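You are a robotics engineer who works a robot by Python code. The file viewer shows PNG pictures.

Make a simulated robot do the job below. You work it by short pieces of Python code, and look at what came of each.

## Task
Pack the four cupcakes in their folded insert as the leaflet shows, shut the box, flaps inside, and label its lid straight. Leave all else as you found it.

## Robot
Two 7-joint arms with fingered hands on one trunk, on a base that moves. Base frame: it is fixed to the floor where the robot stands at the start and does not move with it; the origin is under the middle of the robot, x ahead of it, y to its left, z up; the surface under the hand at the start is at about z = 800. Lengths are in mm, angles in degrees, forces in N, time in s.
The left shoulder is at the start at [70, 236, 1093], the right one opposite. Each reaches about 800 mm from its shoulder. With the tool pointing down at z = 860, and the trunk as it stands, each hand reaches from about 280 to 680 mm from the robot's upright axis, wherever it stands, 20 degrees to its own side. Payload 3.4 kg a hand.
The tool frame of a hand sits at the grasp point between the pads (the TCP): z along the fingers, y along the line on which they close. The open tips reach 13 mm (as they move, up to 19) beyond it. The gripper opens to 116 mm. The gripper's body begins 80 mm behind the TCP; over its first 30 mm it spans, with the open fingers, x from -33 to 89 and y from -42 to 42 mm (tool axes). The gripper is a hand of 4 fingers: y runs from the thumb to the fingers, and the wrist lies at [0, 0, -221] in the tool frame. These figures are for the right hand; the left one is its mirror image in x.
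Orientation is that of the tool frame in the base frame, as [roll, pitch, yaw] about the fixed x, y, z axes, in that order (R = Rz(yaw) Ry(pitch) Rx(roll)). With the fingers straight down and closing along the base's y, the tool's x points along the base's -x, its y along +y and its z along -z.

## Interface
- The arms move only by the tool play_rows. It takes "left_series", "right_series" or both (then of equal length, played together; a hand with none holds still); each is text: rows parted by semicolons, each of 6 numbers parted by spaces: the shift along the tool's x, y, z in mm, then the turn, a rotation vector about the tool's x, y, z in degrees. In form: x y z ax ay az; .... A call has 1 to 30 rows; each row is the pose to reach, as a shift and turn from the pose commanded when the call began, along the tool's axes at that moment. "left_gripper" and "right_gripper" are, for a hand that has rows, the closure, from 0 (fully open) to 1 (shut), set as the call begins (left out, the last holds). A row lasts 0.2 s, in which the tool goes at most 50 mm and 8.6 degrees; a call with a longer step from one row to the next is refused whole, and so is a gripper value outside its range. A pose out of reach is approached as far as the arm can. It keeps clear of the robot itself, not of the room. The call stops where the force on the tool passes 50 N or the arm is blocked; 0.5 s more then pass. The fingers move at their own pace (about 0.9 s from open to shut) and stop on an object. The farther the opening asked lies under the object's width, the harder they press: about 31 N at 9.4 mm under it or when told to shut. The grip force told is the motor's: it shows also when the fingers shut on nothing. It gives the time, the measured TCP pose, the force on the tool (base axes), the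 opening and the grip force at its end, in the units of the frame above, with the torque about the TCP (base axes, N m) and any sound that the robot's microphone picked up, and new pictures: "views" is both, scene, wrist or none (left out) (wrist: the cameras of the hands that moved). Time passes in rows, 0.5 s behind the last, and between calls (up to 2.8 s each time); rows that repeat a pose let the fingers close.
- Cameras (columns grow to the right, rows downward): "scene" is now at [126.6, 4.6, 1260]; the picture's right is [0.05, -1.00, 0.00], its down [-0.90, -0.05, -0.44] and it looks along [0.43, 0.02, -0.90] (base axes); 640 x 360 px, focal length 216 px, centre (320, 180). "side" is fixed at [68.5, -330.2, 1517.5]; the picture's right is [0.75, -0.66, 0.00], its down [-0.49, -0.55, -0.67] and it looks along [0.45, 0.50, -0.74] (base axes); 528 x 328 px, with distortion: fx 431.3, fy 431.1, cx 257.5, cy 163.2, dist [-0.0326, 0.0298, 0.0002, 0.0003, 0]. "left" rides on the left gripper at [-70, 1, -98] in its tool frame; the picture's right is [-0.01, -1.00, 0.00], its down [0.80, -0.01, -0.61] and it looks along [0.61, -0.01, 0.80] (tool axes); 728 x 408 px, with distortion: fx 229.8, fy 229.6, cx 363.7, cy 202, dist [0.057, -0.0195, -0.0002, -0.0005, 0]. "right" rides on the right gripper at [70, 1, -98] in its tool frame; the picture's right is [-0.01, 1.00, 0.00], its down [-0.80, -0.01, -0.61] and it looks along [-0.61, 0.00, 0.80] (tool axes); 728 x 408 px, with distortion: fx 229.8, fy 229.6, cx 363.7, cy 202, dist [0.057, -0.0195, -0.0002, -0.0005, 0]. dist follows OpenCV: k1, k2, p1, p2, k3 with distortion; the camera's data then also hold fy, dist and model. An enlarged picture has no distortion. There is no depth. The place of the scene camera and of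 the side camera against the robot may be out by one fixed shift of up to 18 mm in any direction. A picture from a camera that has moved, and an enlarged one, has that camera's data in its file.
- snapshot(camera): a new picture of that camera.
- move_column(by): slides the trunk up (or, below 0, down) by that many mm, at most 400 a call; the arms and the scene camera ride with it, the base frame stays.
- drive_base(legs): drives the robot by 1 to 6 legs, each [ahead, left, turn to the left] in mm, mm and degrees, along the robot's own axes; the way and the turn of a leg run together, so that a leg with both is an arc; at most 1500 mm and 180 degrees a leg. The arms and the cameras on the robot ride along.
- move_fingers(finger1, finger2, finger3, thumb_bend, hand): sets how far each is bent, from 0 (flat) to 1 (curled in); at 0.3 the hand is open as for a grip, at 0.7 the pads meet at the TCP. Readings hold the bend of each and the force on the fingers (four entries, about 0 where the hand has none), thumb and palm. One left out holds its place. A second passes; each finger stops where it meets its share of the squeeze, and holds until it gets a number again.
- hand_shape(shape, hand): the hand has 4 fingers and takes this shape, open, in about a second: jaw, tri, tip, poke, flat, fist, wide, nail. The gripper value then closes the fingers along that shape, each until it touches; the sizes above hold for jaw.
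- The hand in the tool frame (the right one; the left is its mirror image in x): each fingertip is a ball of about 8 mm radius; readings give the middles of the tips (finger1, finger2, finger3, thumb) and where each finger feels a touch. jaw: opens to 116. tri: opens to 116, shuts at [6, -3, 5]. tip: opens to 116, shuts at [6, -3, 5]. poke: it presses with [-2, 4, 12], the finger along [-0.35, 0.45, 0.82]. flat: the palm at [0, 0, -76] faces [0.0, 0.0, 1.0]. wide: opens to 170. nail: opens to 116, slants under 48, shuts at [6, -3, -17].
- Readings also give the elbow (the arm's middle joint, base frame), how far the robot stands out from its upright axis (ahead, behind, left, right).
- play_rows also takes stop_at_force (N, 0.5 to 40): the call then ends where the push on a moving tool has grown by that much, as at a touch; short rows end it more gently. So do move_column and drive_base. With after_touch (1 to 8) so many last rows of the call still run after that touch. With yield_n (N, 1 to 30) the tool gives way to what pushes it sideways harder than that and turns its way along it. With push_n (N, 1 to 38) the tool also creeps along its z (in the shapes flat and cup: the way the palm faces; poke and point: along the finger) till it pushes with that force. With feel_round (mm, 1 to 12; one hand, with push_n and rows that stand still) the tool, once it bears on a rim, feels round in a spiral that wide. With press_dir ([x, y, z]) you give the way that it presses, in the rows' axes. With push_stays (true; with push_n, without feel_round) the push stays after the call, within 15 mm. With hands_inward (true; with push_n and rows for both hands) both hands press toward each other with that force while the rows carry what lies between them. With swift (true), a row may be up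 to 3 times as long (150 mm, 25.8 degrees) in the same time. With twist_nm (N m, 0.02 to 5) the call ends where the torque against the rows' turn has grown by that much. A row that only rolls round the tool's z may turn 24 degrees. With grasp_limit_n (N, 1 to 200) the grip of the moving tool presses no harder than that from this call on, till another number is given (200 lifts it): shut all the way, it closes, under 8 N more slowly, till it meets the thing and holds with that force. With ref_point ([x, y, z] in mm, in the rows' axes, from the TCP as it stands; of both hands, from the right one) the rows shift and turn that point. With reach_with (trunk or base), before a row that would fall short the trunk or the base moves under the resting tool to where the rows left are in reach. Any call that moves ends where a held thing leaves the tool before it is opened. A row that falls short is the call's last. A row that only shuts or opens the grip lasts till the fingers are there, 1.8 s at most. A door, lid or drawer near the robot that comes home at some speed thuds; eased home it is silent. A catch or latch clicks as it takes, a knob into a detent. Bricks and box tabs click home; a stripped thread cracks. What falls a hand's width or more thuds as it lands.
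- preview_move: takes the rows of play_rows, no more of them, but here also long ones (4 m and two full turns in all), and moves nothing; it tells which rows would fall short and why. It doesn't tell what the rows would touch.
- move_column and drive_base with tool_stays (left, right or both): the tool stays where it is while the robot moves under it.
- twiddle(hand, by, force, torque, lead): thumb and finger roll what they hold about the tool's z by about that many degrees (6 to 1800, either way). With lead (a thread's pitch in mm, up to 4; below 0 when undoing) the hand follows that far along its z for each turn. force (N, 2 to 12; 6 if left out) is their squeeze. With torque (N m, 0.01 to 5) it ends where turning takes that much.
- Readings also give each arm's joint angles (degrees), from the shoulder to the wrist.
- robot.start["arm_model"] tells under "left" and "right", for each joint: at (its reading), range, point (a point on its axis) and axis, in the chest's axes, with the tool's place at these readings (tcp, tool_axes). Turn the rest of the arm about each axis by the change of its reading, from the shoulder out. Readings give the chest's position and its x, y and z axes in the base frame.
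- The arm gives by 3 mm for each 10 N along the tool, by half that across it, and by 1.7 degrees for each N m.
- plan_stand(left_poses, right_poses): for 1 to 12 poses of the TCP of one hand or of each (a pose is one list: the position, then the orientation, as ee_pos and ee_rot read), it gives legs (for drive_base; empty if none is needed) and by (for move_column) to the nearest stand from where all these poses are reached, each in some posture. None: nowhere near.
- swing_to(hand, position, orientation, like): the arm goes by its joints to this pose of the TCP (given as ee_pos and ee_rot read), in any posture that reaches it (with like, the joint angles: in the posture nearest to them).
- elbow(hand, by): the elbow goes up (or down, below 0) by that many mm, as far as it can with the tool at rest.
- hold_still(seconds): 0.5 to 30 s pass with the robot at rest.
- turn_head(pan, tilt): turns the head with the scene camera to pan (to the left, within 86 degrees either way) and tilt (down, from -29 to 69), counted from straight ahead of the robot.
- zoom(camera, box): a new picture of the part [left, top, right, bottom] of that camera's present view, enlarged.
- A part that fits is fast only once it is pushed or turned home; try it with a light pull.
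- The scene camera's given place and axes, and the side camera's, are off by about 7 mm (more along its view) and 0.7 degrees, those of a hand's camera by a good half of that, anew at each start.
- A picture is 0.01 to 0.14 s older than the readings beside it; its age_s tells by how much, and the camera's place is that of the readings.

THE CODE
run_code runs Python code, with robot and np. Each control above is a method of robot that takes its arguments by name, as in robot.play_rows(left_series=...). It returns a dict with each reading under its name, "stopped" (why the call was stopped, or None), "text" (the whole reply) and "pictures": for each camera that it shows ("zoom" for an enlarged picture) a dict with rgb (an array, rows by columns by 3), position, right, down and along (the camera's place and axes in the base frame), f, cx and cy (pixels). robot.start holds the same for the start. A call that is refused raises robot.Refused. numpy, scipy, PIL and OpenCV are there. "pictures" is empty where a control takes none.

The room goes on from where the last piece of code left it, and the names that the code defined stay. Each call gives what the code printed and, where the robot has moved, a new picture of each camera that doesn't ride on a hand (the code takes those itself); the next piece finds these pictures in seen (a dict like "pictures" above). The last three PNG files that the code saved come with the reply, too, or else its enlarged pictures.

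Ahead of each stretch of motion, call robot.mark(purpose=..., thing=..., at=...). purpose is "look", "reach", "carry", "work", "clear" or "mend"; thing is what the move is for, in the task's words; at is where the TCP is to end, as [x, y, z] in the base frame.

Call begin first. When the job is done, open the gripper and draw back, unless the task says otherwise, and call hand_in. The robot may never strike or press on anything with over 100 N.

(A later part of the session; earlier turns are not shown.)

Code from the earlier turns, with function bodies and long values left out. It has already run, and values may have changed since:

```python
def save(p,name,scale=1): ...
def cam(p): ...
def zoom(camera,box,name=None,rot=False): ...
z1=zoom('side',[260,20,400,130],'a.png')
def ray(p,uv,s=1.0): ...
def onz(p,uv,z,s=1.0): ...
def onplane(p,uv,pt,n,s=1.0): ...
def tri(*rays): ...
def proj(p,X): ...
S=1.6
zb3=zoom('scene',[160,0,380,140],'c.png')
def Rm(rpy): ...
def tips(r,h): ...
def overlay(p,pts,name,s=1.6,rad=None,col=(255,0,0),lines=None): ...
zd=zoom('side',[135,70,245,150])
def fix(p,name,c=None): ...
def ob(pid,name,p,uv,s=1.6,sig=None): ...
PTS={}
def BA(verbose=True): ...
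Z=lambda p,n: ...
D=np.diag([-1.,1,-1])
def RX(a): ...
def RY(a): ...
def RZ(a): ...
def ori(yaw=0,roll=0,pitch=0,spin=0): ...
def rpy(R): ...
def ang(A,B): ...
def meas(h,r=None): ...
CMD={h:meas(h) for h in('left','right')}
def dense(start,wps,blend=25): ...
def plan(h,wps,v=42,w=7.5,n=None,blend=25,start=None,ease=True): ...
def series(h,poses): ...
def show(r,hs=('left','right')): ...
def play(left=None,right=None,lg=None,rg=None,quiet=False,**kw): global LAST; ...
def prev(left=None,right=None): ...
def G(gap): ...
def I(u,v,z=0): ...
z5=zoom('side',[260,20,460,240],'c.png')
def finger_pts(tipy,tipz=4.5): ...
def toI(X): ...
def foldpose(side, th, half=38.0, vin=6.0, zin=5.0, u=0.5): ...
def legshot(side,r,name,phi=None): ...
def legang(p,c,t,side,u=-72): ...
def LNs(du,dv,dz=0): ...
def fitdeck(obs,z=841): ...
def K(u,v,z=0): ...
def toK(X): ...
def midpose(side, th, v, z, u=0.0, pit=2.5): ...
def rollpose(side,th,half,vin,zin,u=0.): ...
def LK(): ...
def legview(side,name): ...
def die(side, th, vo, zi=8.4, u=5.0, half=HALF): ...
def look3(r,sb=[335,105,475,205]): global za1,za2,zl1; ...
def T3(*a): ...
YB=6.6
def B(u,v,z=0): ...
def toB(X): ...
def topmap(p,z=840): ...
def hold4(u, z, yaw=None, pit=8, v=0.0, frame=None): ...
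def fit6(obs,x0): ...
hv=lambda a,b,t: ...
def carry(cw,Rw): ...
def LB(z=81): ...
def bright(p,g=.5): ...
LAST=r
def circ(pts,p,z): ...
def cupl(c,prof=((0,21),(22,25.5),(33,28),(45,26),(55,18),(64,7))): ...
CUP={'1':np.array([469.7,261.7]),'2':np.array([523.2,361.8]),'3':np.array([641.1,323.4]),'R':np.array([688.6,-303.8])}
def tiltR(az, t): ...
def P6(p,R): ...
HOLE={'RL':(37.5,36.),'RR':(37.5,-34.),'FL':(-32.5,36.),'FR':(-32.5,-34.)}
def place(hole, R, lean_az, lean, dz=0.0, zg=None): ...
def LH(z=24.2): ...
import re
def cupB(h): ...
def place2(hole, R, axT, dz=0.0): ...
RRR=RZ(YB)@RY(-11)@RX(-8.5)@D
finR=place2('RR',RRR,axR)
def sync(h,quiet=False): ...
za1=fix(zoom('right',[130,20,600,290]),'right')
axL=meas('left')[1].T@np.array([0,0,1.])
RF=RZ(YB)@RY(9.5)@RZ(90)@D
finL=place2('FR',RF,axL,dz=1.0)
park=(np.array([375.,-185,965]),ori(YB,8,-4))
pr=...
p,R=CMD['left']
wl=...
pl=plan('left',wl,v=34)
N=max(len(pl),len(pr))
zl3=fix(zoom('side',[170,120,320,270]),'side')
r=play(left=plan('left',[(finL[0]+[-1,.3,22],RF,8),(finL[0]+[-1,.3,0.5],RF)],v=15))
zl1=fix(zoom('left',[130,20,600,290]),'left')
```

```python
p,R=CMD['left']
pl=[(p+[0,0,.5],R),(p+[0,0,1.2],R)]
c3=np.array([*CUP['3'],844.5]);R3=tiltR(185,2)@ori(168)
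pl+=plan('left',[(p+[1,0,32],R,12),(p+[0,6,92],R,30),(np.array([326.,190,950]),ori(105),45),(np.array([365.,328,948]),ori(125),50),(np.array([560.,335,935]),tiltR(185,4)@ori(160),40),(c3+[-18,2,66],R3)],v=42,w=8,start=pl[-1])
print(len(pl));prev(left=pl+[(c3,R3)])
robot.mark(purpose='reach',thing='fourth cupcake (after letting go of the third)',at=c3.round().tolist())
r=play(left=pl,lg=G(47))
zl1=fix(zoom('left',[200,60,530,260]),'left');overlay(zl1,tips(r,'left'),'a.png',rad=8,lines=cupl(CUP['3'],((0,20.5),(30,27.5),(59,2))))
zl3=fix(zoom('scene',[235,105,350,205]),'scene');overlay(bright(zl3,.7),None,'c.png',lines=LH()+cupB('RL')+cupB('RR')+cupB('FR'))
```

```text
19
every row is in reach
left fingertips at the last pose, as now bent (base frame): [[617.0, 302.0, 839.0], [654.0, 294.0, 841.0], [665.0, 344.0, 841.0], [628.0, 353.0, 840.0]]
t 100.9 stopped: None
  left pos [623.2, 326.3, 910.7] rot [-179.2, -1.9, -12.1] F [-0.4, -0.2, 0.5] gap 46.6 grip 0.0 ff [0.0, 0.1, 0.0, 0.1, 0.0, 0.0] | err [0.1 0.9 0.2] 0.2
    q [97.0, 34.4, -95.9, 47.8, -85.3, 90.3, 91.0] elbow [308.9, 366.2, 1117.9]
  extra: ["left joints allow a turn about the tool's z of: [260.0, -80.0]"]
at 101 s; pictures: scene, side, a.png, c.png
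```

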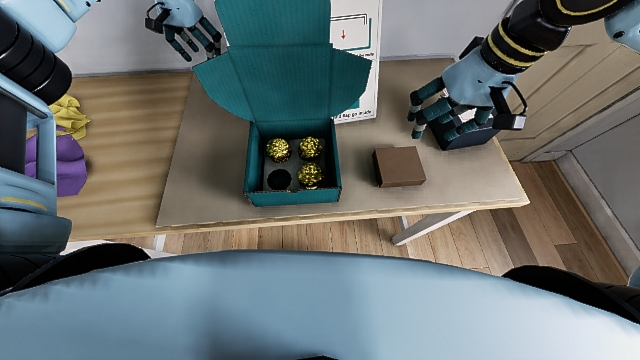

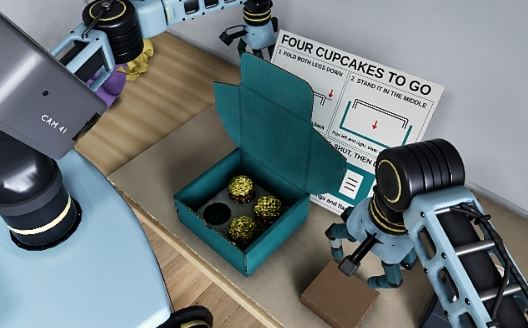

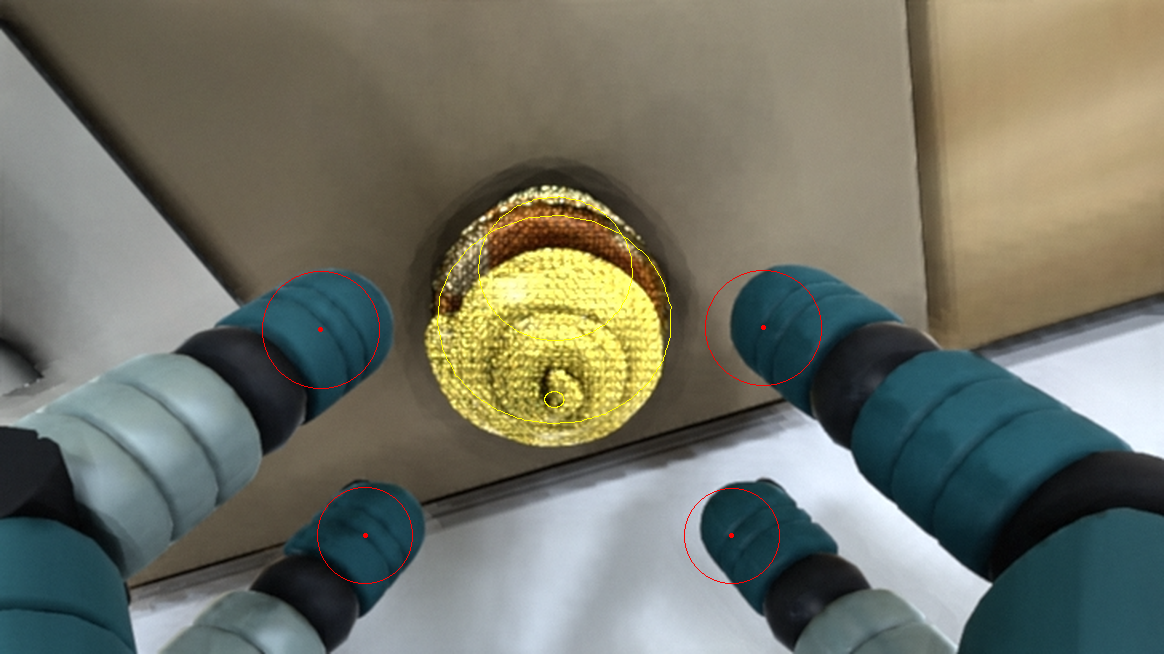

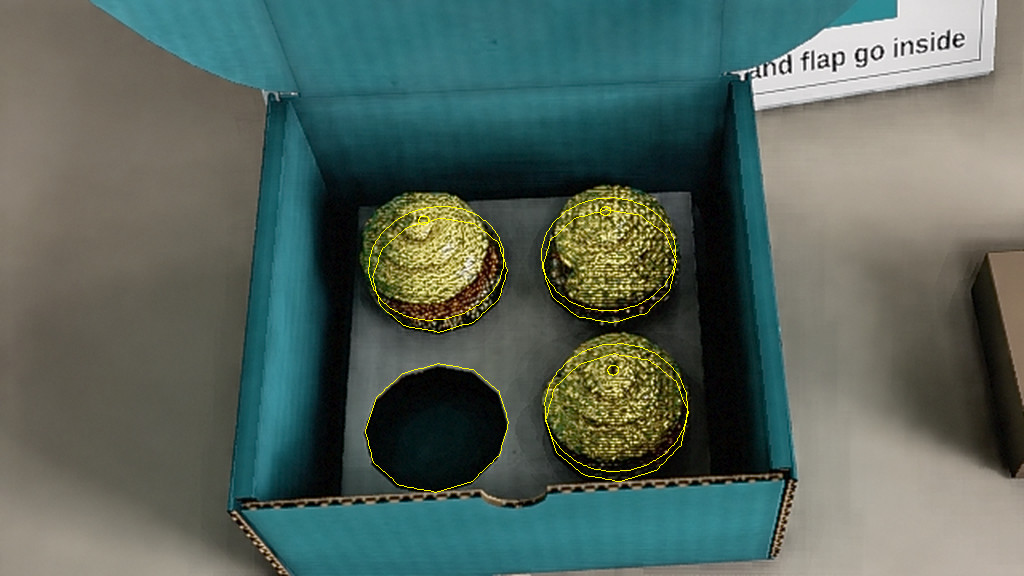

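```python
b=circ([(492,214),(520,192),(550,185),(585,191),(612,210)],zl1,810);tp=onz(zl1,(553,386),869,S);print(b,tp)
CUP['3']=(b[:2]+tp[:2])/2;c3=np.array([*CUP['3'],844.5])
r=play(left=plan('left',[(c3+[-2,0,30],R3,12),(c3,R3)],v=16),lg=G(60))
print(tips(r,'left')-[*CUP['3'],810])
zl1=fix(zoom('left',[160,60,570,290]),'left');overlay(zl1,tips(r,'left'),'a.png',rad=8,lines=cupl(CUP['3'],((0,20.5),(30,27.5))))
r=play(left=[CMD['left']],lg=1.0,grasp_limit_n=4)
print(r['left_fingertips'])
```

```text
[637.9 323.8  20.2] [637.8 323.9 869. ]
t 102.6 stopped: None
  left pos [638.8, 324.6, 842.9] rot [-179.2, -1.9, -12.1] F [0.1, -0.1, 0.2] gap 60.2 grip 0.1 ff [0.1, 0.0, 0.1, 0.0, 0.0, 0.0] | err [ 1.   0.8 -1.6] 0.2
    q [89.6, 28.2, -96.2, 36.9, -85.8, 83.7, 86.4] elbow [323.5, 341.8, 1086.3]
  extra: ["left joints allow a turn about the tool's z of: [250.0, -80.0]"]
[[-25.5 -32.   27.2]
 [ 12.  -40.2  27.5]
 [ 28.   34.6  29.6]
 [-10.3  41.9  27.5]]
t 104.0 stopped: None
  left pos [638.7, 324.8, 842.5] rot [-179.2, -1.9, -12.0] F [0.1, -0.7, 0.3] gap 39.0 grip 3.0 ff [2.3, 2.8, 2.1, 0.1, 2.7, 0.0] | err [ 0.9  1.  -2. ] 0.2
    q [89.6, 28.3, -96.2, 37.1, -85.8, 83.7, 86.5] elbow [323.9, 337.9, 1087.1]
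  extra: ['left_mean force: [-0.05, -0.02, 0.16]', 'left_touch: [[-15.9, 21.6, 3.0], [16.3, 21.4, 3.7], [16.4, -20.5, 3.9], [-15.7, -21.4, 3.2]]', 'right_mean force: [0.01, 0.15, -0.16]', "left joints allow a turn about the tool's z of: [250.0, -80.0]"]
[[-20.1, 28.1, 4.6], [19.1, 28.2, 3.6], [18.5, -25.8, 4.0], [-18.8, -25.4, 4.3]]
at 104 s; pictures: scene, side, a.png
```

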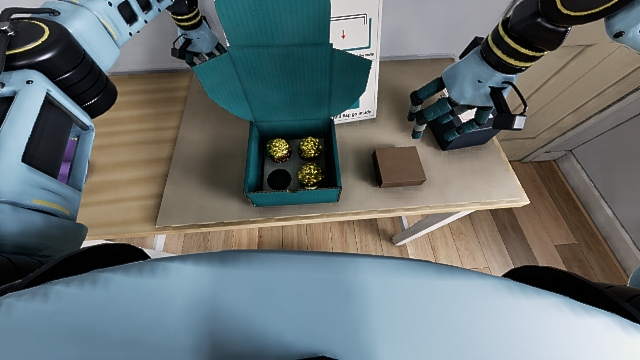

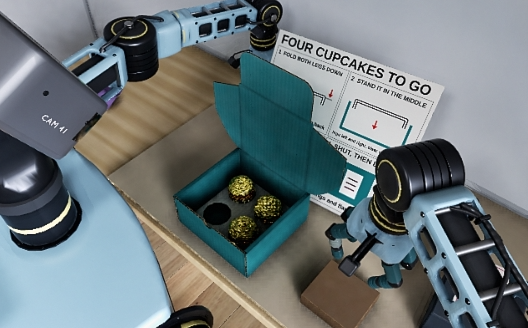

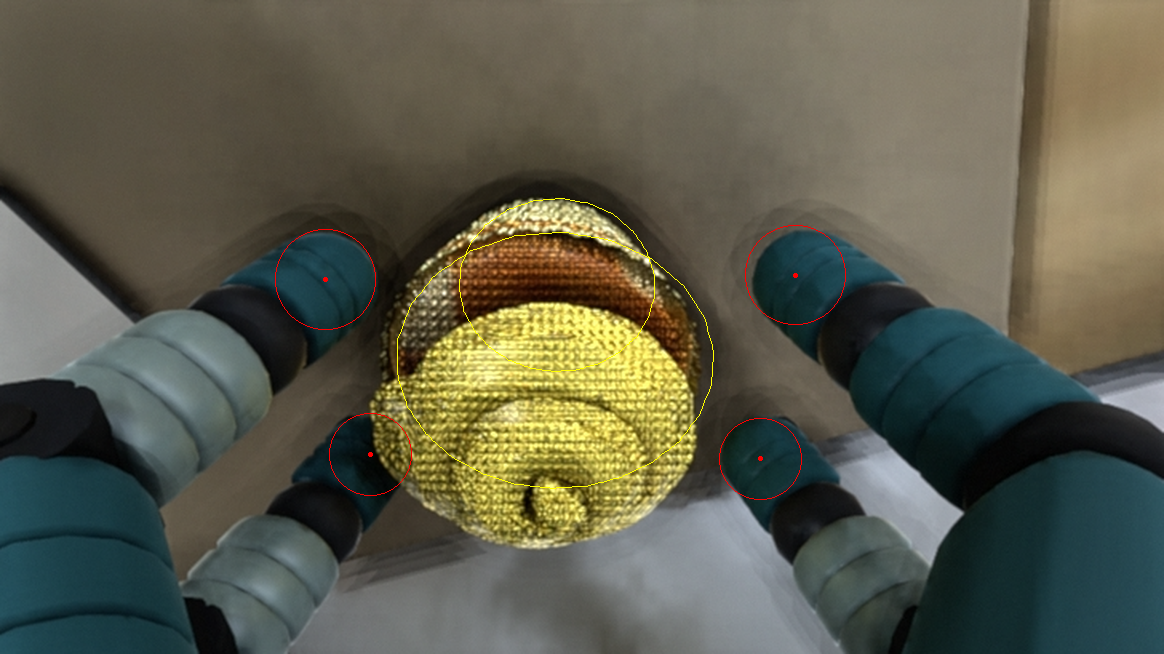

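```python
axL=meas('left')[1].T@np.array([0,0,1.])
HOLE['FL']=(-32.7,36.3)
finL=place2('FL',RF,axL,dz=1.0);finL=(finL[0]-RF@np.array([0,1.0,0]),RF);print(toB(finL[0]))
p,R=CMD['left']
wl=[(p+[-2,0,22],R,10),(np.array([570.,333,925]),tiltR(185,3)@ori(158),40),(np.array([362.,328,945]),ori(118),45),(np.array([322.,200,946]),RZ(YB)@RY(5)@RZ(94)@D,35),(finL[0]+[0,0,84],RF)]
pl=plan('left',wl,v=36)
prev(left=pl+[finL])
robot.mark(purpose='carry',thing='fourth cupcake',at=finL[0].round().tolist())
r=play(left=pl)
print(r['left_fingertips'])
zl1=fix(zoom('left',[130,20,600,290]),'left');overlay(bright(zl1,.8),tips(r,'left'),'a.png',rad=8,lines=LH()+LB())
zl3=fix(zoom('side',[170,120,320,270]),'side');overlay(bright(zl3,.7),tips(r,'left'),'c.png',rad=8,lines=LH())
```

```text
cup tilt 10.5 base over floor 6.9
[[-28.3  35.8  43. ]]
every row is in reach
left fingertips at the last pose, as now bent (base frame): [[293.0, 118.0, 853.0], [297.0, 81.0, 853.0], [350.0, 87.0, 844.0], [346.0, 124.0, 844.0]]
t 108.1 stopped: None
  left pos [323.2, 101.9, 939.1] rot [170.5, 0.1, -83.4] F [0.1, -0.1, 0.4] gap 36.1 grip 4.1 ff [1.5, 1.9, 1.7, 0.0, 2.0, 0.1] | err [-0.  -0.2  2.1] 0.1
    q [104.9, 43.0, -91.5, 124.0, -66.7, 91.5, 87.8] elbow [283.8, 403.0, 1146.0]
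  extra: ['left_touch: [[-16.1, 18.8, 3.3], [16.6, 18.6, 3.2], [16.5, -18.5, 4.3], [-16.4, -19.2, 2.6]]', "left joints allow a turn about the tool's z of: [260.0, -120.0]"]
[[-18.0, 25.5, 3.9], [19.1, 26.4, 4.3], [19.1, -24.7, 3.6], [-19.3, -24.9, 4.2]]
at 108 s; pictures: scene, side, a.png, c.png
```

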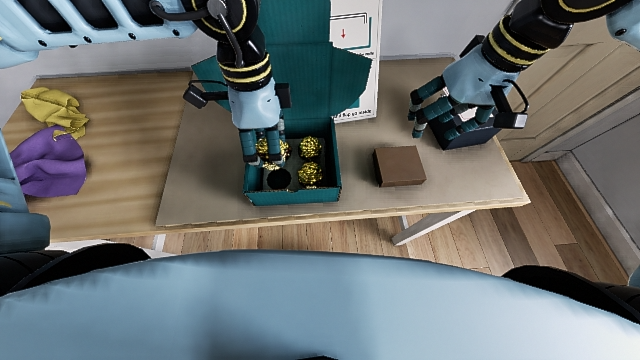

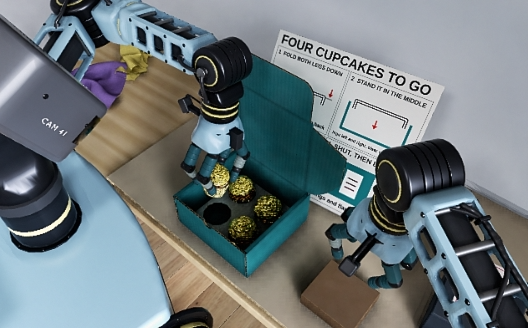

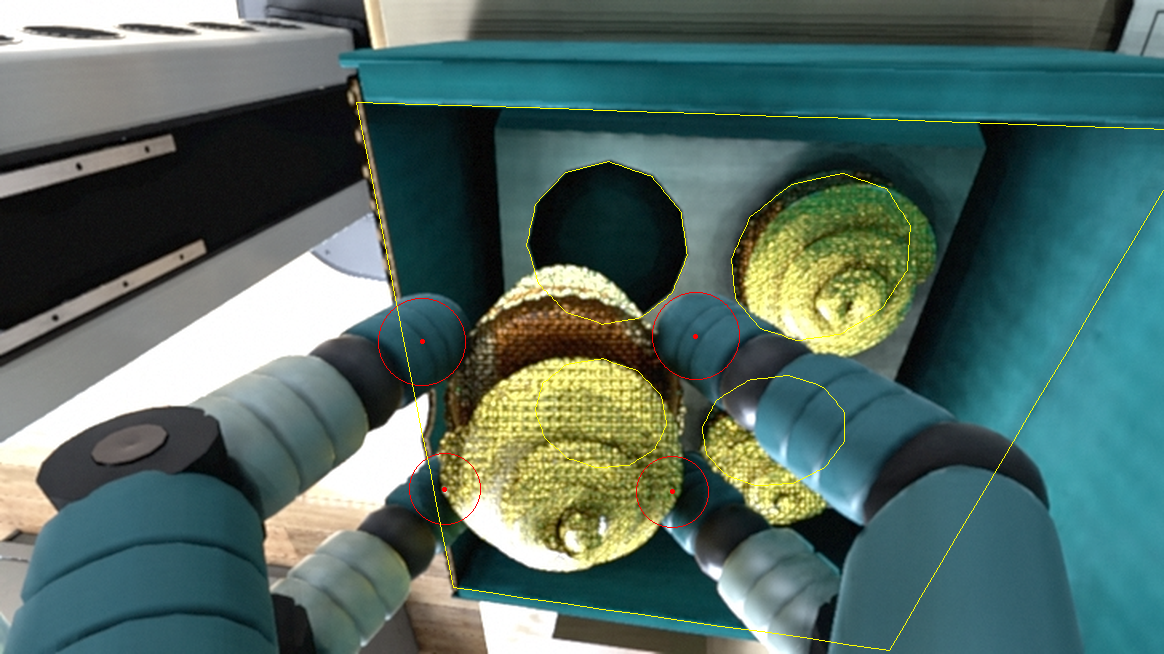

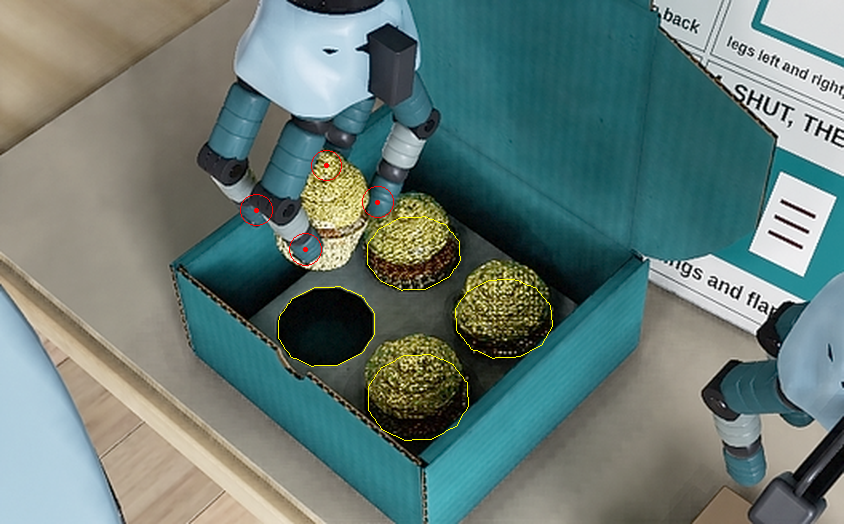

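```python
r=play(left=plan('left',[(finL[0]+[-.8,0,22],RF,8),(finL[0]+[-.8,0,0.3],RF)],v=15))
print(toB(tips(r,'left')))
zl1=fix(zoom('left',[130,20,600,290]),'left');overlay(bright(zl1,.8),tips(r,'left'),'a.png',rad=8,lines=LH()+LB())
# lid geometry from the early pictures
sc0=fix(zb3,'scene');n=RZ(YB)[:,0]
print('lid TL',toB(tri(ray(fix(zb3,'scene'),(338,198),S),ray(fix(zd,'side'),(742,87),S))[0]),'TR',toB(tri(ray(fix(zb3,'scene'),(773,183),S),ray(fix(z1,'side'),(337,497),S))[0]),'wL',toB(PTS['wL']),'wR',toB(PTS['wR']))
for nm,uv in dict(hingeL=(452,501),hingeR=(757,487),creaseTL=(345,217),creaseTR=(772,202),wingTL=(194,279),lidTL=(338,198),lidTR=(773,183),flapBL=(350,197),flapBR=(758,184),wR1=(908,372),wR2=(880,412),wR3=(840,455),wR4=(800,479),wR5=(765,486),wL5=(430,498),wL4=(395,488),wL3=(362,470)).items(): print(nm,toB(onplane(sc0,uv,B(85,0),n,S)))
s5=fix(z5,'side')
for nm,uv in dict(wLtop=(88,149),wLlow=(97,230),flapL1=(150,152),flapL2=(151,88),flapL3=(165,77),flapR3=(305,143),flapR2=(325,175),flapR1=(321,240),wRtop=(404,336),wRlow=(392,392),wRa=(370,410),wRb=(340,416),wRc=(315,411)).items(): print(nm,toB(onplane(s5,uv,B(85,0),n,S)))
```

```text
t 110.1 stopped: None
  left pos [323.8, 103.6, 853.7] rot [170.4, 0.1, -83.4] F [0.0, 0.1, -0.2] gap 36.1 grip 4.0 ff [1.7, 2.0, 1.6, 0.0, 1.9, 0.0] | err [1.4 1.5 0.4] 0.1
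    q [96.0, 43.1, -99.2, 125.8, -79.9, 83.6, 87.8] elbow [286.7, 404.3, 1104.8]
  extra: ['left_touch: [[-16.3, 19.2, 2.4], [15.9, 19.5, 3.2], [15.8, -19.2, 4.5], [-16.1, -18.6, 2.5]]', "left joints allow a turn about the tool's z of: [260.0, -110.0]"]
[[-53.4  55.2  44.1]
 [-54.4  18.1  43.8]
 [ -3.9  18.1  36. ]
 [ -3.8  56.5  35.4]]
lid TL [[ 86.5  80.9 248.2]] TR [[ 85.4 -81.9 249.4]] wL [[ 88.3 151.  216. ]] wR [[  85.4 -151.4  153. ]]
hingeL [[85.  82.7 82.3]]
hingeR [[ 85.  -83.1  82.1]]
creaseTL [[ 85.   80.6 242.1]]
creaseTR [[ 85.  -82.1 241.7]]
wingTL [[ 85.  149.1 219. ]]
lidTL [[ 85.   80.5 249.4]]
lidTR [[ 85.  -82.1 249. ]]
flapBL [[ 85.   76.  249.6]]
flapBR [[ 85.  -76.4 248.9]]
wR1 [[  85.  -151.8  156.6]]
wR2 [[  85.  -142.5  132.3]]
wR3 [[  85.  -126.1  103.6]]
wR4 [[  85.  -106.4   86.8]]
wR5 [[ 85.  -87.5  82.5]]
wL5 [[85.  93.7 85.5]]
wL4 [[ 85.  109.5  94.4]]
wL3 [[ 85.  121.7 108.7]]
wLtop [[ 85.  147.  218.6]]
wLlow [[ 85.  146.2 134.4]]
flapL1 [[ 85.   77.2 250.5]]
flapL2 [[ 85.   73.1 307.2]]
flapL3 [[ 85.   59.2 322. ]]
flapR3 [[ 85.  -60.3 326.1]]
flapR2 [[ 85.  -77.6 310.1]]
flapR1 [[ 85.  -79.9 257.4]]
wRtop [[  85.  -152.7  216.4]]
wRlow [[  85.  -152.5  158.7]]
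wRa [[  85.  -138.3  126.8]]
wRb [[  85.  -114.5   99.7]]
wRc [[ 85.  -91.9  86.9]]
at 110 s; pictures: scene, side, a.png
```

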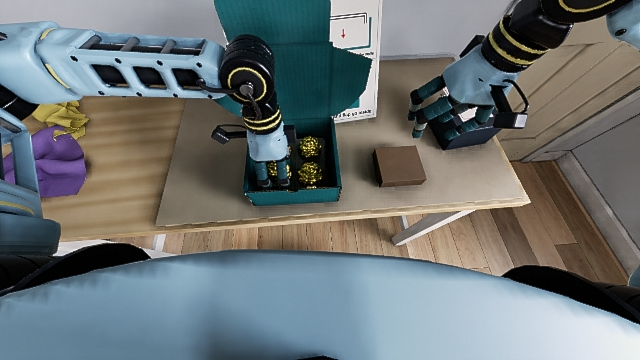

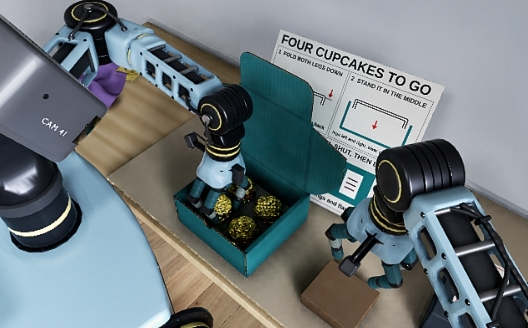

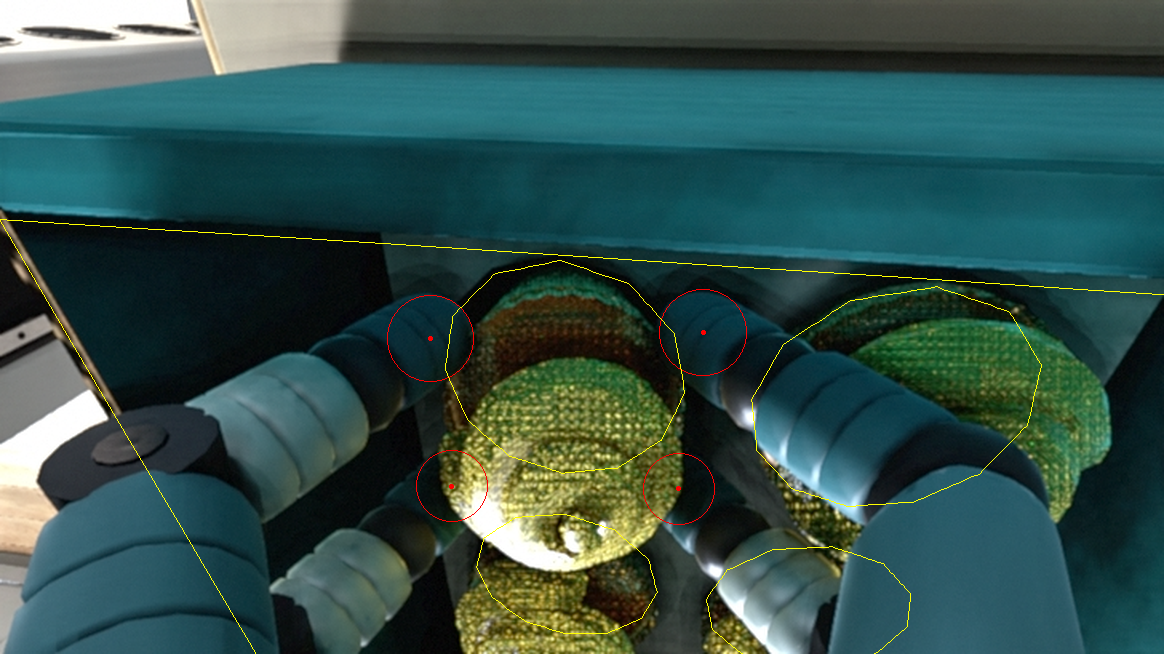

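```python
HU,HZ=85.,82.
def LID(al):  # lid frame: columns w (inward normal), v, r (along the lid from the hinge); returns origin, R with local coords (-w, v, r)
    return B(HU,0,HZ),RZ(YB)@RY(-al)
def Lp(al,r_,w,v): o,R=LID(al);return o+R@np.array([-w,v,r_])
def wingpose(side,ph,al,r_=126.,w=43.,lean=10.,off=0.,back=0.):
    o,RL=LID(al);d=np.array([-np.sin(np.radians(ph)),side*np.cos(np.radians(ph)),0]);az=np.degrees(np.arctan2(d[1],d[0]))
    nrm=np.array([np.cos(np.radians(ph)),side*np.sin(np.radians(ph)),0])  # outer face normal
    Rl=tiltR(az,lean)@ori(az if side>0 else az-180)
    g=np.array([0,side*81.,r_])+d*w+nrm*off
    return (o+RL@(g-Rl@np.array([0,0,4.5+back])),RL@Rl)
def diepose(al,ps,s,tilt,v=25.,half=40.,off=9.5):
    a=np.radians(ps);g=Lp(al,167+s*np.cos(a)+off*np.sin(a),s*np.sin(a)-off*np.cos(a),v)
    R=RZ(YB)@RY(-tilt)@RZ(90)@D
    return (g-R@np.array([0,half,5.]),R)
AL=40.
def seqs():
    L=[(CMD['left'][0]+[0,0,100],CMD['left'][1]),(np.array([340.,210,1080]),ori(96.6)),wingpose(1,0,0,back=55),wingpose(1,0,0)]+[wingpose(1,ph,0) for ph in(30,60,97)]+[wingpose(1,97,a) for a in(15,30,AL)]+[wingpose(1,97,AL,back=50),(B(-20,110,300),ori(140)),diepose(AL,0,55,5),diepose(AL,60,50,5),diepose(AL,110,40,-5),diepose(71,110,40,24),diepose(90,0,20,0)]
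    Rr=[(np.array([400.,-130,1075]),ori(60)),wingpose(-1,0,0,back=55),wingpose(-1,0,0)]+[wingpose(-1,ph,0) for ph in(30,60,97)]+[wingpose(-1,97,a) for a in(15,30,AL)]+[wingpose(-1,90,AL,r_=122,w=97,lean=12)]
    return L,Rr
L,Rr=seqs()
for dx,dz in((0,0),(0,200),(0,280),(100,150),(130,120)):
    sh=lambda S_:[(p+[dx,0,-dz],R) for p,R in S_]
    print('=== back',dx,'up',dz)
    for h,S_ in(('left',L),('right',Rr)):
        try: print(robot.preview_move(**{h+'_series':series(h,sh(S_))})['text'].split('\n')[0][:600])
        except Exception as e: print(e)
```

```text
=== back 0 up 0
left hand would fall short: row 8, 9, 10, 11, 12, 16, 17 (row 8: joint 1, 7 at its end (1 is at the shoulder); short by 12.0 mm and 5.0 degrees; another posture of the arm reaches the last pose; with reach_with the robot looks for a place from which the rows are in reach)
right hand would fall short: row 9, 10 (row 9: the arm would meet the robot's body; short by 3.0 mm and 1.0 degrees; the last pose is in reach with the trunk moved by 200.0 mm; with reach_with the robot looks for a place from which the rows are in reach)
=== back 0 up 200
left hand would fall short: row 9, 10, 11, 12, 13 (row 9: joint 4, 7 at its end (1 is at the shoulder); short by 37.0 mm and 17.0 degrees; another posture of the arm reaches the last pose; with reach_with the robot looks for a place from which the rows are in reach)
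every row is in reach
=== back 0 up 280
left hand would fall short: row 9, 10, 11, 12 (row 9: joint 5, 7 at its end (1 is at the shoulder); short by 39.0 mm and 17.0 degrees; another posture of the arm reaches the last pose; with reach_with the robot looks for a place from which the rows are in reach)
every row is in reach
=== back 100 up 150
left hand would fall short: row 10, 11, 12 (row 10: joint 5, 7 at its end (1 is at the shoulder); short by 25.0 mm and 11.0 degrees; another posture of the arm reaches the last pose; with reach_with the robot looks for a place from which the rows are in reach)
every row is in reach
=== back 130 up 120
left hand would fall short: row 10, 11, 12 (row 10: joint 5, 7 at its end (1 is at the shoulder); short by 15.0 mm and 7.0 degrees; another posture of the arm reaches the last pose; with reach_with the robot looks for a place from which the rows are in reach)
every row is in reach
at 110 s; pictures: scene, side
```

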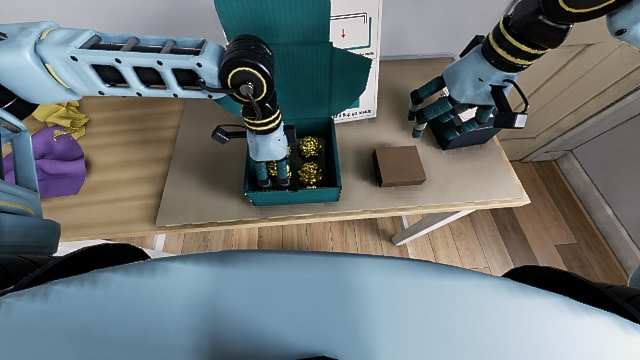

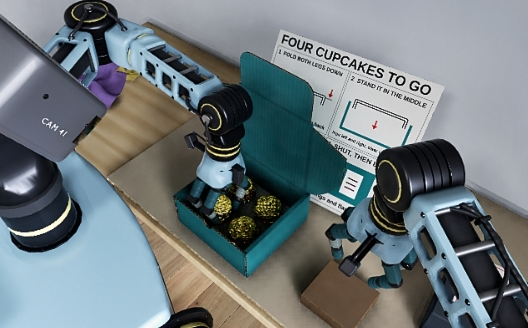

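```python
import inspect
def emu(ps,dx,dy,th,dz):
    Rz=RZ(-th); return [(Rz@(np.array(p[0])-np.array([dx,dy,dz])),Rz@p[1]) for p in ps]
L,Rr=seqs()
t=robot.preview_move(left_series=series('left',emu(L,-100,30,6.6,150)))['text'];print(t)
print(robot.start['arm_model'])
print({k:LAST[k] for k in LAST if 'chest' in k or 'joint' in k or 'elbow' in k or 'stands' in k})
print([k for k in LAST])
```

```text
left hand would fall short: row 10, 11, 12 (row 10: joint 5, 7 at its end (1 is at the shoulder); short by 25.0 mm and 11.0 degrees; another posture of the arm reaches the last pose; with reach_with the robot looks for a place from which the rows are in reach)
left fingertips at the last pose, as now bent (base frame): [[370.0, 32.0, 752.0], [369.0, -6.0, 752.0], [420.0, -6.0, 752.0], [420.0, 32.0, 752.0]]
{'left': {'at': [69.02, 63.86, -46.43, 125.88, -82.94, 115.13, -29.92], 'range': [[-66.0, 170.0], [-23.0, 147.0], [-147.0, 147.0], [2.0, 144.0], [-164.0, 164.0], [-115.0, 115.0], [-172.0, 172.0]], 'point': [[67.1, 168.5, 0.4], [67.1, 235.4, 0.4], [100.9, 309.1, -12.4], [204.1, 471.8, -30.4], [271.7, 411.1, 14.2], [364.6, 249.1, 102.1], [364.8, 249.1, 47.1]], 'axis': [[0.0, -1.0, -0.0006], [0.3556, -0.0006, 0.9346], [-0.4117, -0.8978, 0.1561], [0.3207, -0.3031, -0.8974], [-0.4498, 0.785, -0.4259], [0.8666, 0.4989, 0.0043], [-0.0044, -0.0009, 1.0]], 'slides': [False, False, False, False, False, False, False], 'tcp': [365.5, 249.3, -119.3], 'tool_axes': [[-1.0, -0.0001, -0.0044], [-0.0001, 1.0, 0.0009], [0.0044, 0.0009, -1.0]]}, 'right': {'at': [80.87, 29.87, -60.93, 98.72, 85.18, -115.25, -24.34], 'range': [[-66.0, 170.0], [-23.0, 147.0], [-147.0, 147.0], [2.0, 144.0], [-164.0, 164.0], [-115.0, 115.0], [-172.0, 172.0]], 'point': [[67.1, -169.9, 0.2], [67.1, -236.8, 0.1],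 [137.3, -277.6, -11.0], [315.8, -351.2, -25.1], [378.3, -282.0, 14.4], [454.6, -111.8, 102.8], [454.9, -111.9, 47.8]], 'axis': [[0.0, -1.0, -0.0006], [-0.1561, 0.0006, -0.9877], [0.8565, -0.498, -0.1356], [-0.1026, -0.4218, 0.9008], [0.3702, 0.8244, 0.4282], [0.9114, -0.4115, 0.0043], [0.0047, -0.0002, -1.0]], 'slides': [False, False, False, False, False, False, False], 'tcp': [455.7, -111.9, -118.7], 'tool_axes': [[-1.0, -0.0008, -0.0047], [-0.0008, 1.0, -0.0002], [0.0047, -0.0002, -1.0]]}}
{'left_joint angles': [96.0, 43.1, -99.2, 125.8, -79.9, 83.6, 87.8], 'left_elbow': [286.7, 404.3, 1104.8], 'right_joint angles': [100.9, 64.8, -82.2, 127.4, 105.5, -92.1, -32.0], 'right_elbow': [209.0, -474.1, 1118.7], "left joints allow a turn about the tool's z of": [260.0, -110.0], 'stands out': [415.0, 263.0, 466.0, 536.0], 'chest position': [2.2, -1.0, 1089.8], 'chest axes': [[1.0, 0.0, -0.0024], [0.0, 1.0, 0.0003], [0.0024, -0.0003, 1.0]]}
['stopped', 'text', 'time_s', 'left_ee_pos', 'left_ee_rot', 'left_contact_force', 'left_moment', 'left_finger_gap', 'left_grasp_force', 'left_shape', 'left_bend', 'left_finger forces', 'left_fingertips', 'left_touch', 'left_joint angles', 'left_elbow', 'right_ee_pos', 'right_ee_rot', 'right_contact_force', 'right_moment', 'right_finger_gap', 'right_grasp_force', 'right_shape', 'right_bend', 'right_finger forces', 'right_fingertips', 'right_joint angles', 'right_elbow', "left joints allow a turn about the tool's z of", 'trunk travel left (down, up)', 'robot x, y, heading', 'stands out', 'chest position', 'chest axes', 'head pan, tilt', 'pictures']
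at 110 s; pictures: scene, side
```

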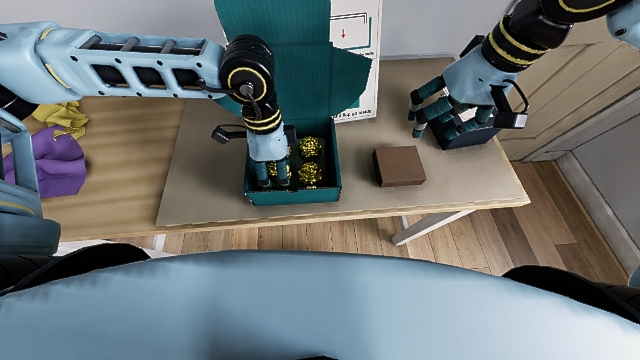

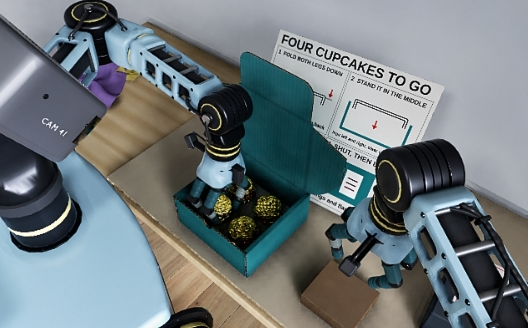

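```python
p,R=CMD['left']
robot.mark(purpose='clear',thing='fourth cupcake',at=list(map(float,p+[0,0,130])))
r=play(left=[(p+[0,0,.5],R),(p+[0,0,1.2],R)],lg=G(47))
if r['stopped']: sync('left')
p1=CMD['left'][0]
r=play(left=plan('left',[(p+[0,0,32],R),(p+[0,0,130],R)],v=30))
z=fix(zoom('scene',[235,105,350,205]),'scene')
overlay(z,None,'a.png',lines=LH()+cupB('FL')+cupB('FR')+LB())
z=fix(zoom('side',[170,120,320,270]),'side')
overlay(z,None,'b.png',lines=cupB('FL')+cupB('FR')+cupB('RL')+cupB('RR')+LB())
```

```text
t 111.9 stopped: None
  left pos [321.8, 102.5, 853.9] rot [170.5, 0.1, -83.4] F [-0.6, -0.4, 1.0] gap 46.6 grip 0.1 ff [0.0, 0.0, 0.0, 0.1, 0.0, 0.1] | err [-0.6  0.4 -0.6] 0.1
    q [96.0, 43.0, -99.2, 126.0, -79.9, 83.5, 88.1] elbow [288.0, 402.1, 1108.5]
  extra: ["left joints allow a turn about the tool's z of: [260.0, -80.0]"]
t 114.2 stopped: None
  left pos [322.9, 102.8, 982.2] rot [170.4, 0.1, -83.4] F [0.3, -0.8, 0.2] gap 47.0 grip 0.0 ff [0.0, 0.0, 0.0, 0.0, 0.0, 0.1] | err [ 0.5  0.7 -1.1] 0.1
    q [108.6, 42.5, -87.1, 121.5, -60.7, 96.2, 87.9] elbow [278.8, 400.4, 1164.0]
  extra: ["left joints allow a turn about the tool's z of: [260.0, -120.0]"]
at 114 s; pictures: scene, side, a.png, b.png
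```

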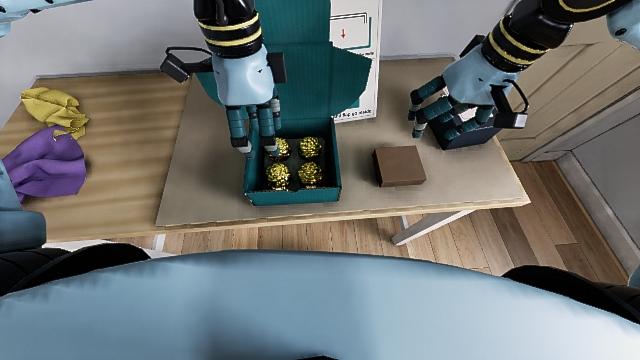

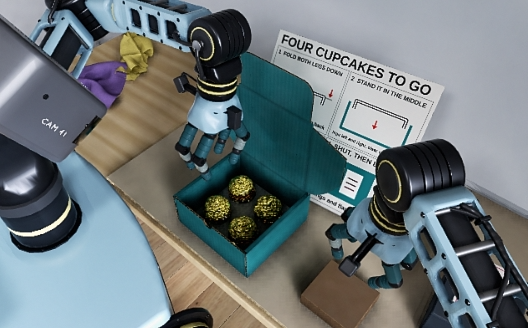

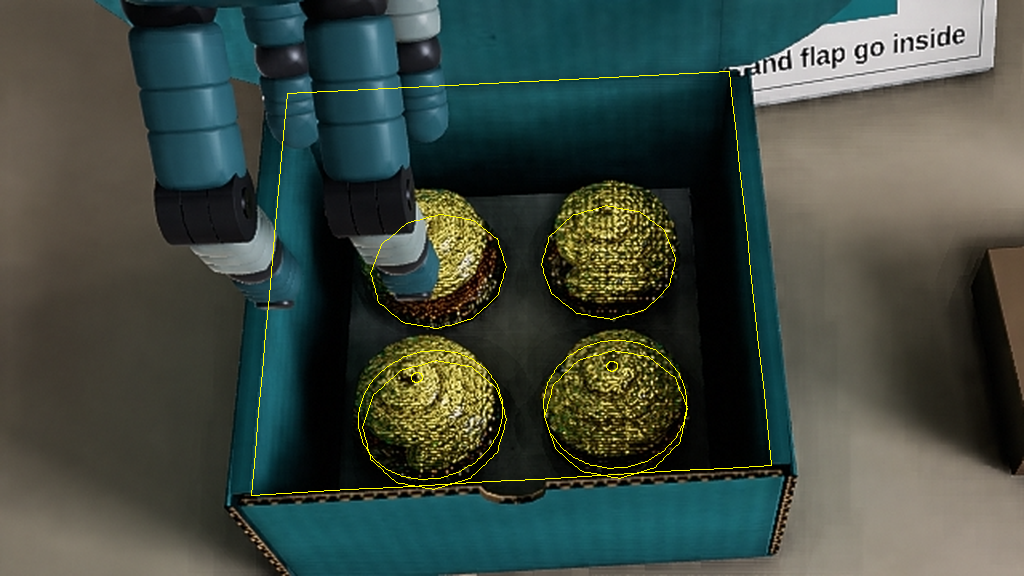

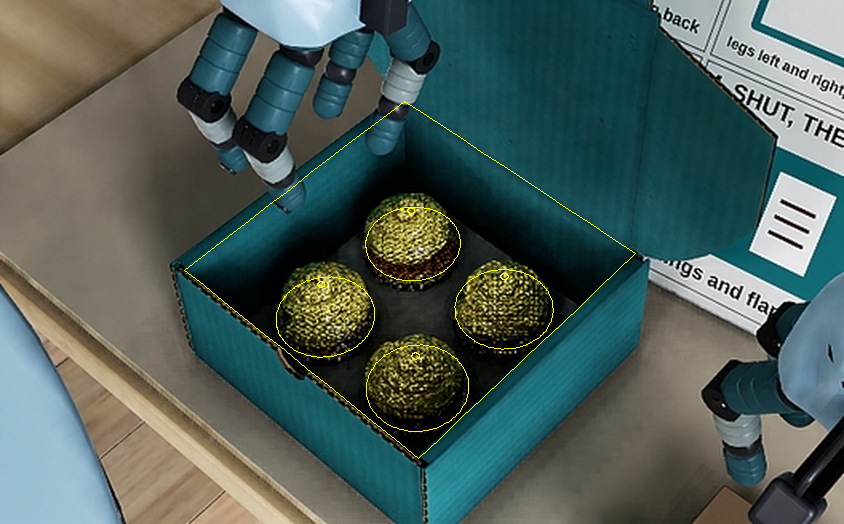

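```python
import time
def seqL(AL_=40,lean=10):
    return [(np.array([340.,210,1080]),ori(96.6)),wingpose(1,0,0,back=55,lean=lean),wingpose(1,0,0,lean=lean)]+[wingpose(1,ph,0,lean=lean) for ph in(30,60,97)]+[wingpose(1,97,a,lean=lean) for a in(15,25,30,35,AL_)]
def seqR(AL_=40,lean=10):
    return [(np.array([400.,-130,1075]),ori(60)),wingpose(-1,0,0,back=55,lean=lean),wingpose(-1,0,0,lean=lean)]+[wingpose(-1,ph,0,lean=lean) for ph in(30,60,97)]+[wingpose(-1,97,a,lean=lean) for a in(15,25,30,35,AL_)]+[wingpose(-1,90,AL_,r_=122,w=97,lean=12)]
def chk(h,ps,st):
    t=robot.preview_move(**{h+'_series':series(h,emu(ps,*st))})['text'].split('\n')[0]
    m=re.search(r'fall short: row ([\d, ]+) \(row \d+: (.*?); short by ([\d.]+) mm and ([\d.]+)',t)
    return 'ok' if 'fall short' not in t or 'would fall short' not in t else (m.group(1)+' '+m.group(2).replace(' at its end (1 is at the shoulder)','')+' %s/%s'%(m.group(3),m.group(4)) if m else t[:120])
t0=time.time()
print(LAST['trunk travel left (down, up)'],LAST['robot x, y, heading'])
for st in [(0,0,0,200),(0,60,0,200),(0,30,10,200),(-60,0,0,200),(-60,50,0,200),(-60,20,7,200),(-100,50,0,200),(-100,20,7,200),(-150,0,0,200),(-150,50,0,150),(-150,20,7,150),(-200,0,0,100),(-200,0,0,150),(-200,0,7,100),(-100,100,0,150),(-100,0,20,150)]:
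    print(st,'L:',chk('left',seqL(),st),'| R:',chk('right',seqR(),st))
print(time.time()-t0)
```

```text
[-598.0, 342.0] [-2.3, -0.8, -0.0]
(0, 0, 0, 200) L: 8, 9, 10, 11 joint 4, 7 25.0/11.0 | R: ok
(0, 60, 0, 200) L: 7, 8, 9, 10, 11 joint 6, 7 33.0/14.0 | R: ok
(0, 30, 10, 200) L: 8, 9, 10, 11 joint 5, 7 12.0/5.0 | R: 11, 12 the arm would meet the robot's body 10.0/4.0
(-60, 0, 0, 200) L: 8, 9, 10, 11 joint 5, 7 4.0/1.0 | R: ok
(-60, 50, 0, 200) L: 8, 9, 10, 11 joint 5, 7 10.0/4.0 | R: ok
(-60, 20, 7, 200) L: 9, 10, 11 joint 5, 7 13.0/6.0 | R: ok
(-100, 50, 0, 200) L: 9, 10, 11 joint 5, 7 15.0/6.0 | R: ok
(-100, 20, 7, 200) L: 9, 10, 11 joint 5, 7 8.0/3.0 | R: ok
(-150, 0, 0, 200) L: 10, 11 joint 5, 7 15.0/6.0 | R: ok
(-150, 50, 0, 150) L: 10, 11 joint 5, 7 11.0/4.0 | R: ok
(-150, 20, 7, 150) L: 10, 11 joint 5, 7 5.0/2.0 | R: ok
(-200, 0, 0, 100) L: 11 joint 5, 7 3.0/1.0 | R: 2, 3, 4 the arm is stretched 45.0/18.0
(-200, 0, 0, 150) L: 11 joint 5, 7 12.0/5.0 | R: 2, 3, 4 the arm is stretched 36.0/15.0
(-200, 0, 7, 100) L: 2, 3 the arm is stretched 6.0/1.0 | R: 2 the arm is stretched 6.0/2.0
(-100, 100, 0, 150) L: 9, 10, 11 joint 5, 6, 7 12.0/5.0 | R: ok
(-100, 0, 20, 150) L: 11 joint 5, 7 15.0/6.0 | R: ok
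25.839735507965088
at 114 s; pictures: scene, side
```

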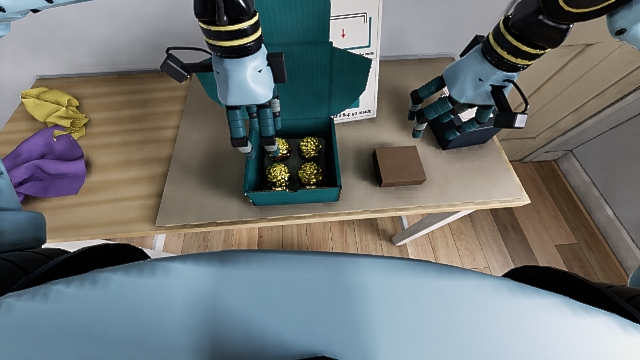

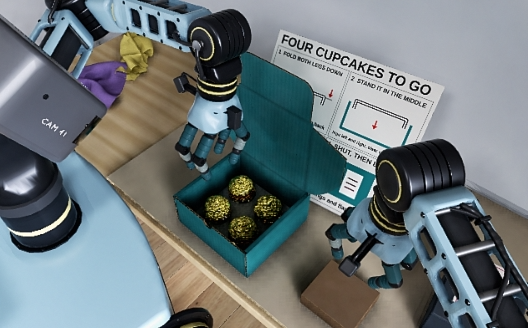

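```python
def flip(P): return (P[0],P[1]@RZ(180))
def seqL2(lean=5,w=48,PH=95,fl=False):
    f=flip if fl else (lambda x:x)
    k=dict(lean=lean,w=w)
    pre=[(np.array([340.,210,1080]),ori(96.6))] if not fl else [(np.array([330.,160,1050]),ori(10)),(np.array([380.,230,1080]),ori(-60))]
    return pre+[f(x) for x in [wingpose(1,0,0,back=55,**k),wingpose(1,0,0,**k)]+[wingpose(1,ph,0,**k) for ph in(30,60,PH)]+[wingpose(1,PH,a,**k) for a in(15,25,30,35,40)]+[wingpose(1,PH,40,back=35,**k)]]
for st in [(0,0,0,200),(0,0,0,300),(-100,0,0,150),(-120,0,10,150),(-150,10,10,130),(-150,0,15,130),(-130,0,15,100),(-100,0,15,100),(-150,20,7,100)]:
    print(st,'L:',chk('left',seqL2(),st),'| Lflip:',chk('left',seqL2(25,48,95,True),st),'| R:',chk('right',seqR(lean=5),st))
```

```text
(0, 0, 0, 200) L: 8, 9, 10, 11, 12 joint 4, 7 20.0/9.0 | Lflip: 8, 9, 10, 11, 12, 13 joint 4 24.0/10.0 | R: ok
(0, 0, 0, 300) L: 8, 9, 10, 11, 12 joint 5, 7 18.0/9.0 | Lflip: 9, 10, 11, 12, 13 joint 3, 5 12.0/5.0 | R: ok
(-100, 0, 0, 150) L: 10, 11, 12 joint 5, 7 3.0/1.0 | Lflip: ok | R: ok
(-120, 0, 10, 150) L: 11, 12 joint 5, 7 8.0/3.0 | Lflip: ok | R: ok
(-150, 10, 10, 130) L: ok | Lflip: ok | R: ok
(-150, 0, 15, 130) L: ok | Lflip: ok | R: ok
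(-130, 0, 15, 100) L: ok | Lflip: ok | R: ok
(-100, 0, 15, 100) L: ok | Lflip: ok | R: 12 joint 4 10.0/2.0
(-150, 20, 7, 100) L: ok | Lflip: ok | R: ok
at 114 s; pictures: scene, side
```

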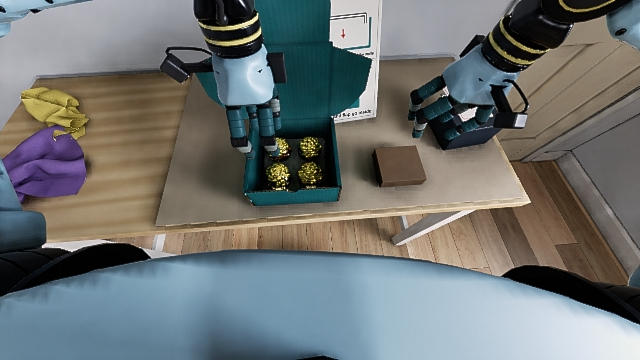

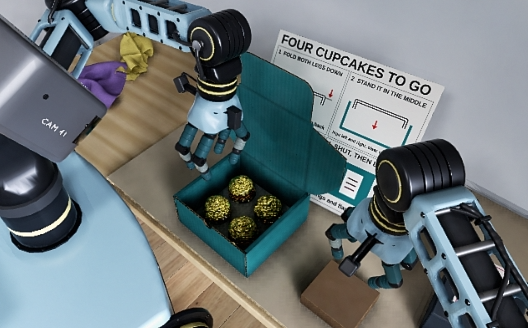

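```python
print(HU,HZ)
def handpts(h,P,gap):
    p,R=P;sx=1 if h=='right' else -1;out=[]
    yt=gap/2+8; sl=np.radians(np.interp(gap,[0,20,40,60,116],[38,33,27,19,0]))
    for x in(-19,19):
        for s in(-1,1):
            tip=np.array([x,s*yt,5.]);pip=tip+50*np.array([0,s*np.sin(sl),-np.cos(sl)]);ba=np.array([x,s*27,-77.])
            for f in np.linspace(0,1,7): out.append((*(tip+(pip-tip)*f),8+2*f))
            for f in np.linspace(0,1,5): out.append((*(pip+(ba-pip)*f),11))
    for x in(-18,0,18):
        for y in(-27,0,27):
            for z in(-92,-108): out.append((x,y,z,15))
    for z in(-130,-155,-180,-205,-221): out.append((0,0,z,40))
    for y in(-10,10):
        for z in(-110,-125,-135): out.append((-sx*42,y,z,10))
        for x,z in((70,-98),(78,-110),(62,-112),(60,-140),(45,-150)): out.append((sx*x,y,z,13))
    o=np.array(out);return p+o[:,:3]@R.T,o[:,3]
WOUT=np.array([(0,0),(25,5),(44,22),(61,50),(70,75),(70,135),(0,160)],float)
from matplotlib.path import Path as MP
```

```text
85.0 82.0
Traceback (most recent call last):
  File "code84", line 19, in <module>
    from matplotlib.path import Path as MP
ModuleNotFoundError: No module named 'matplotlib'
at 114 s; pictures: none, as the robot has not moved
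```

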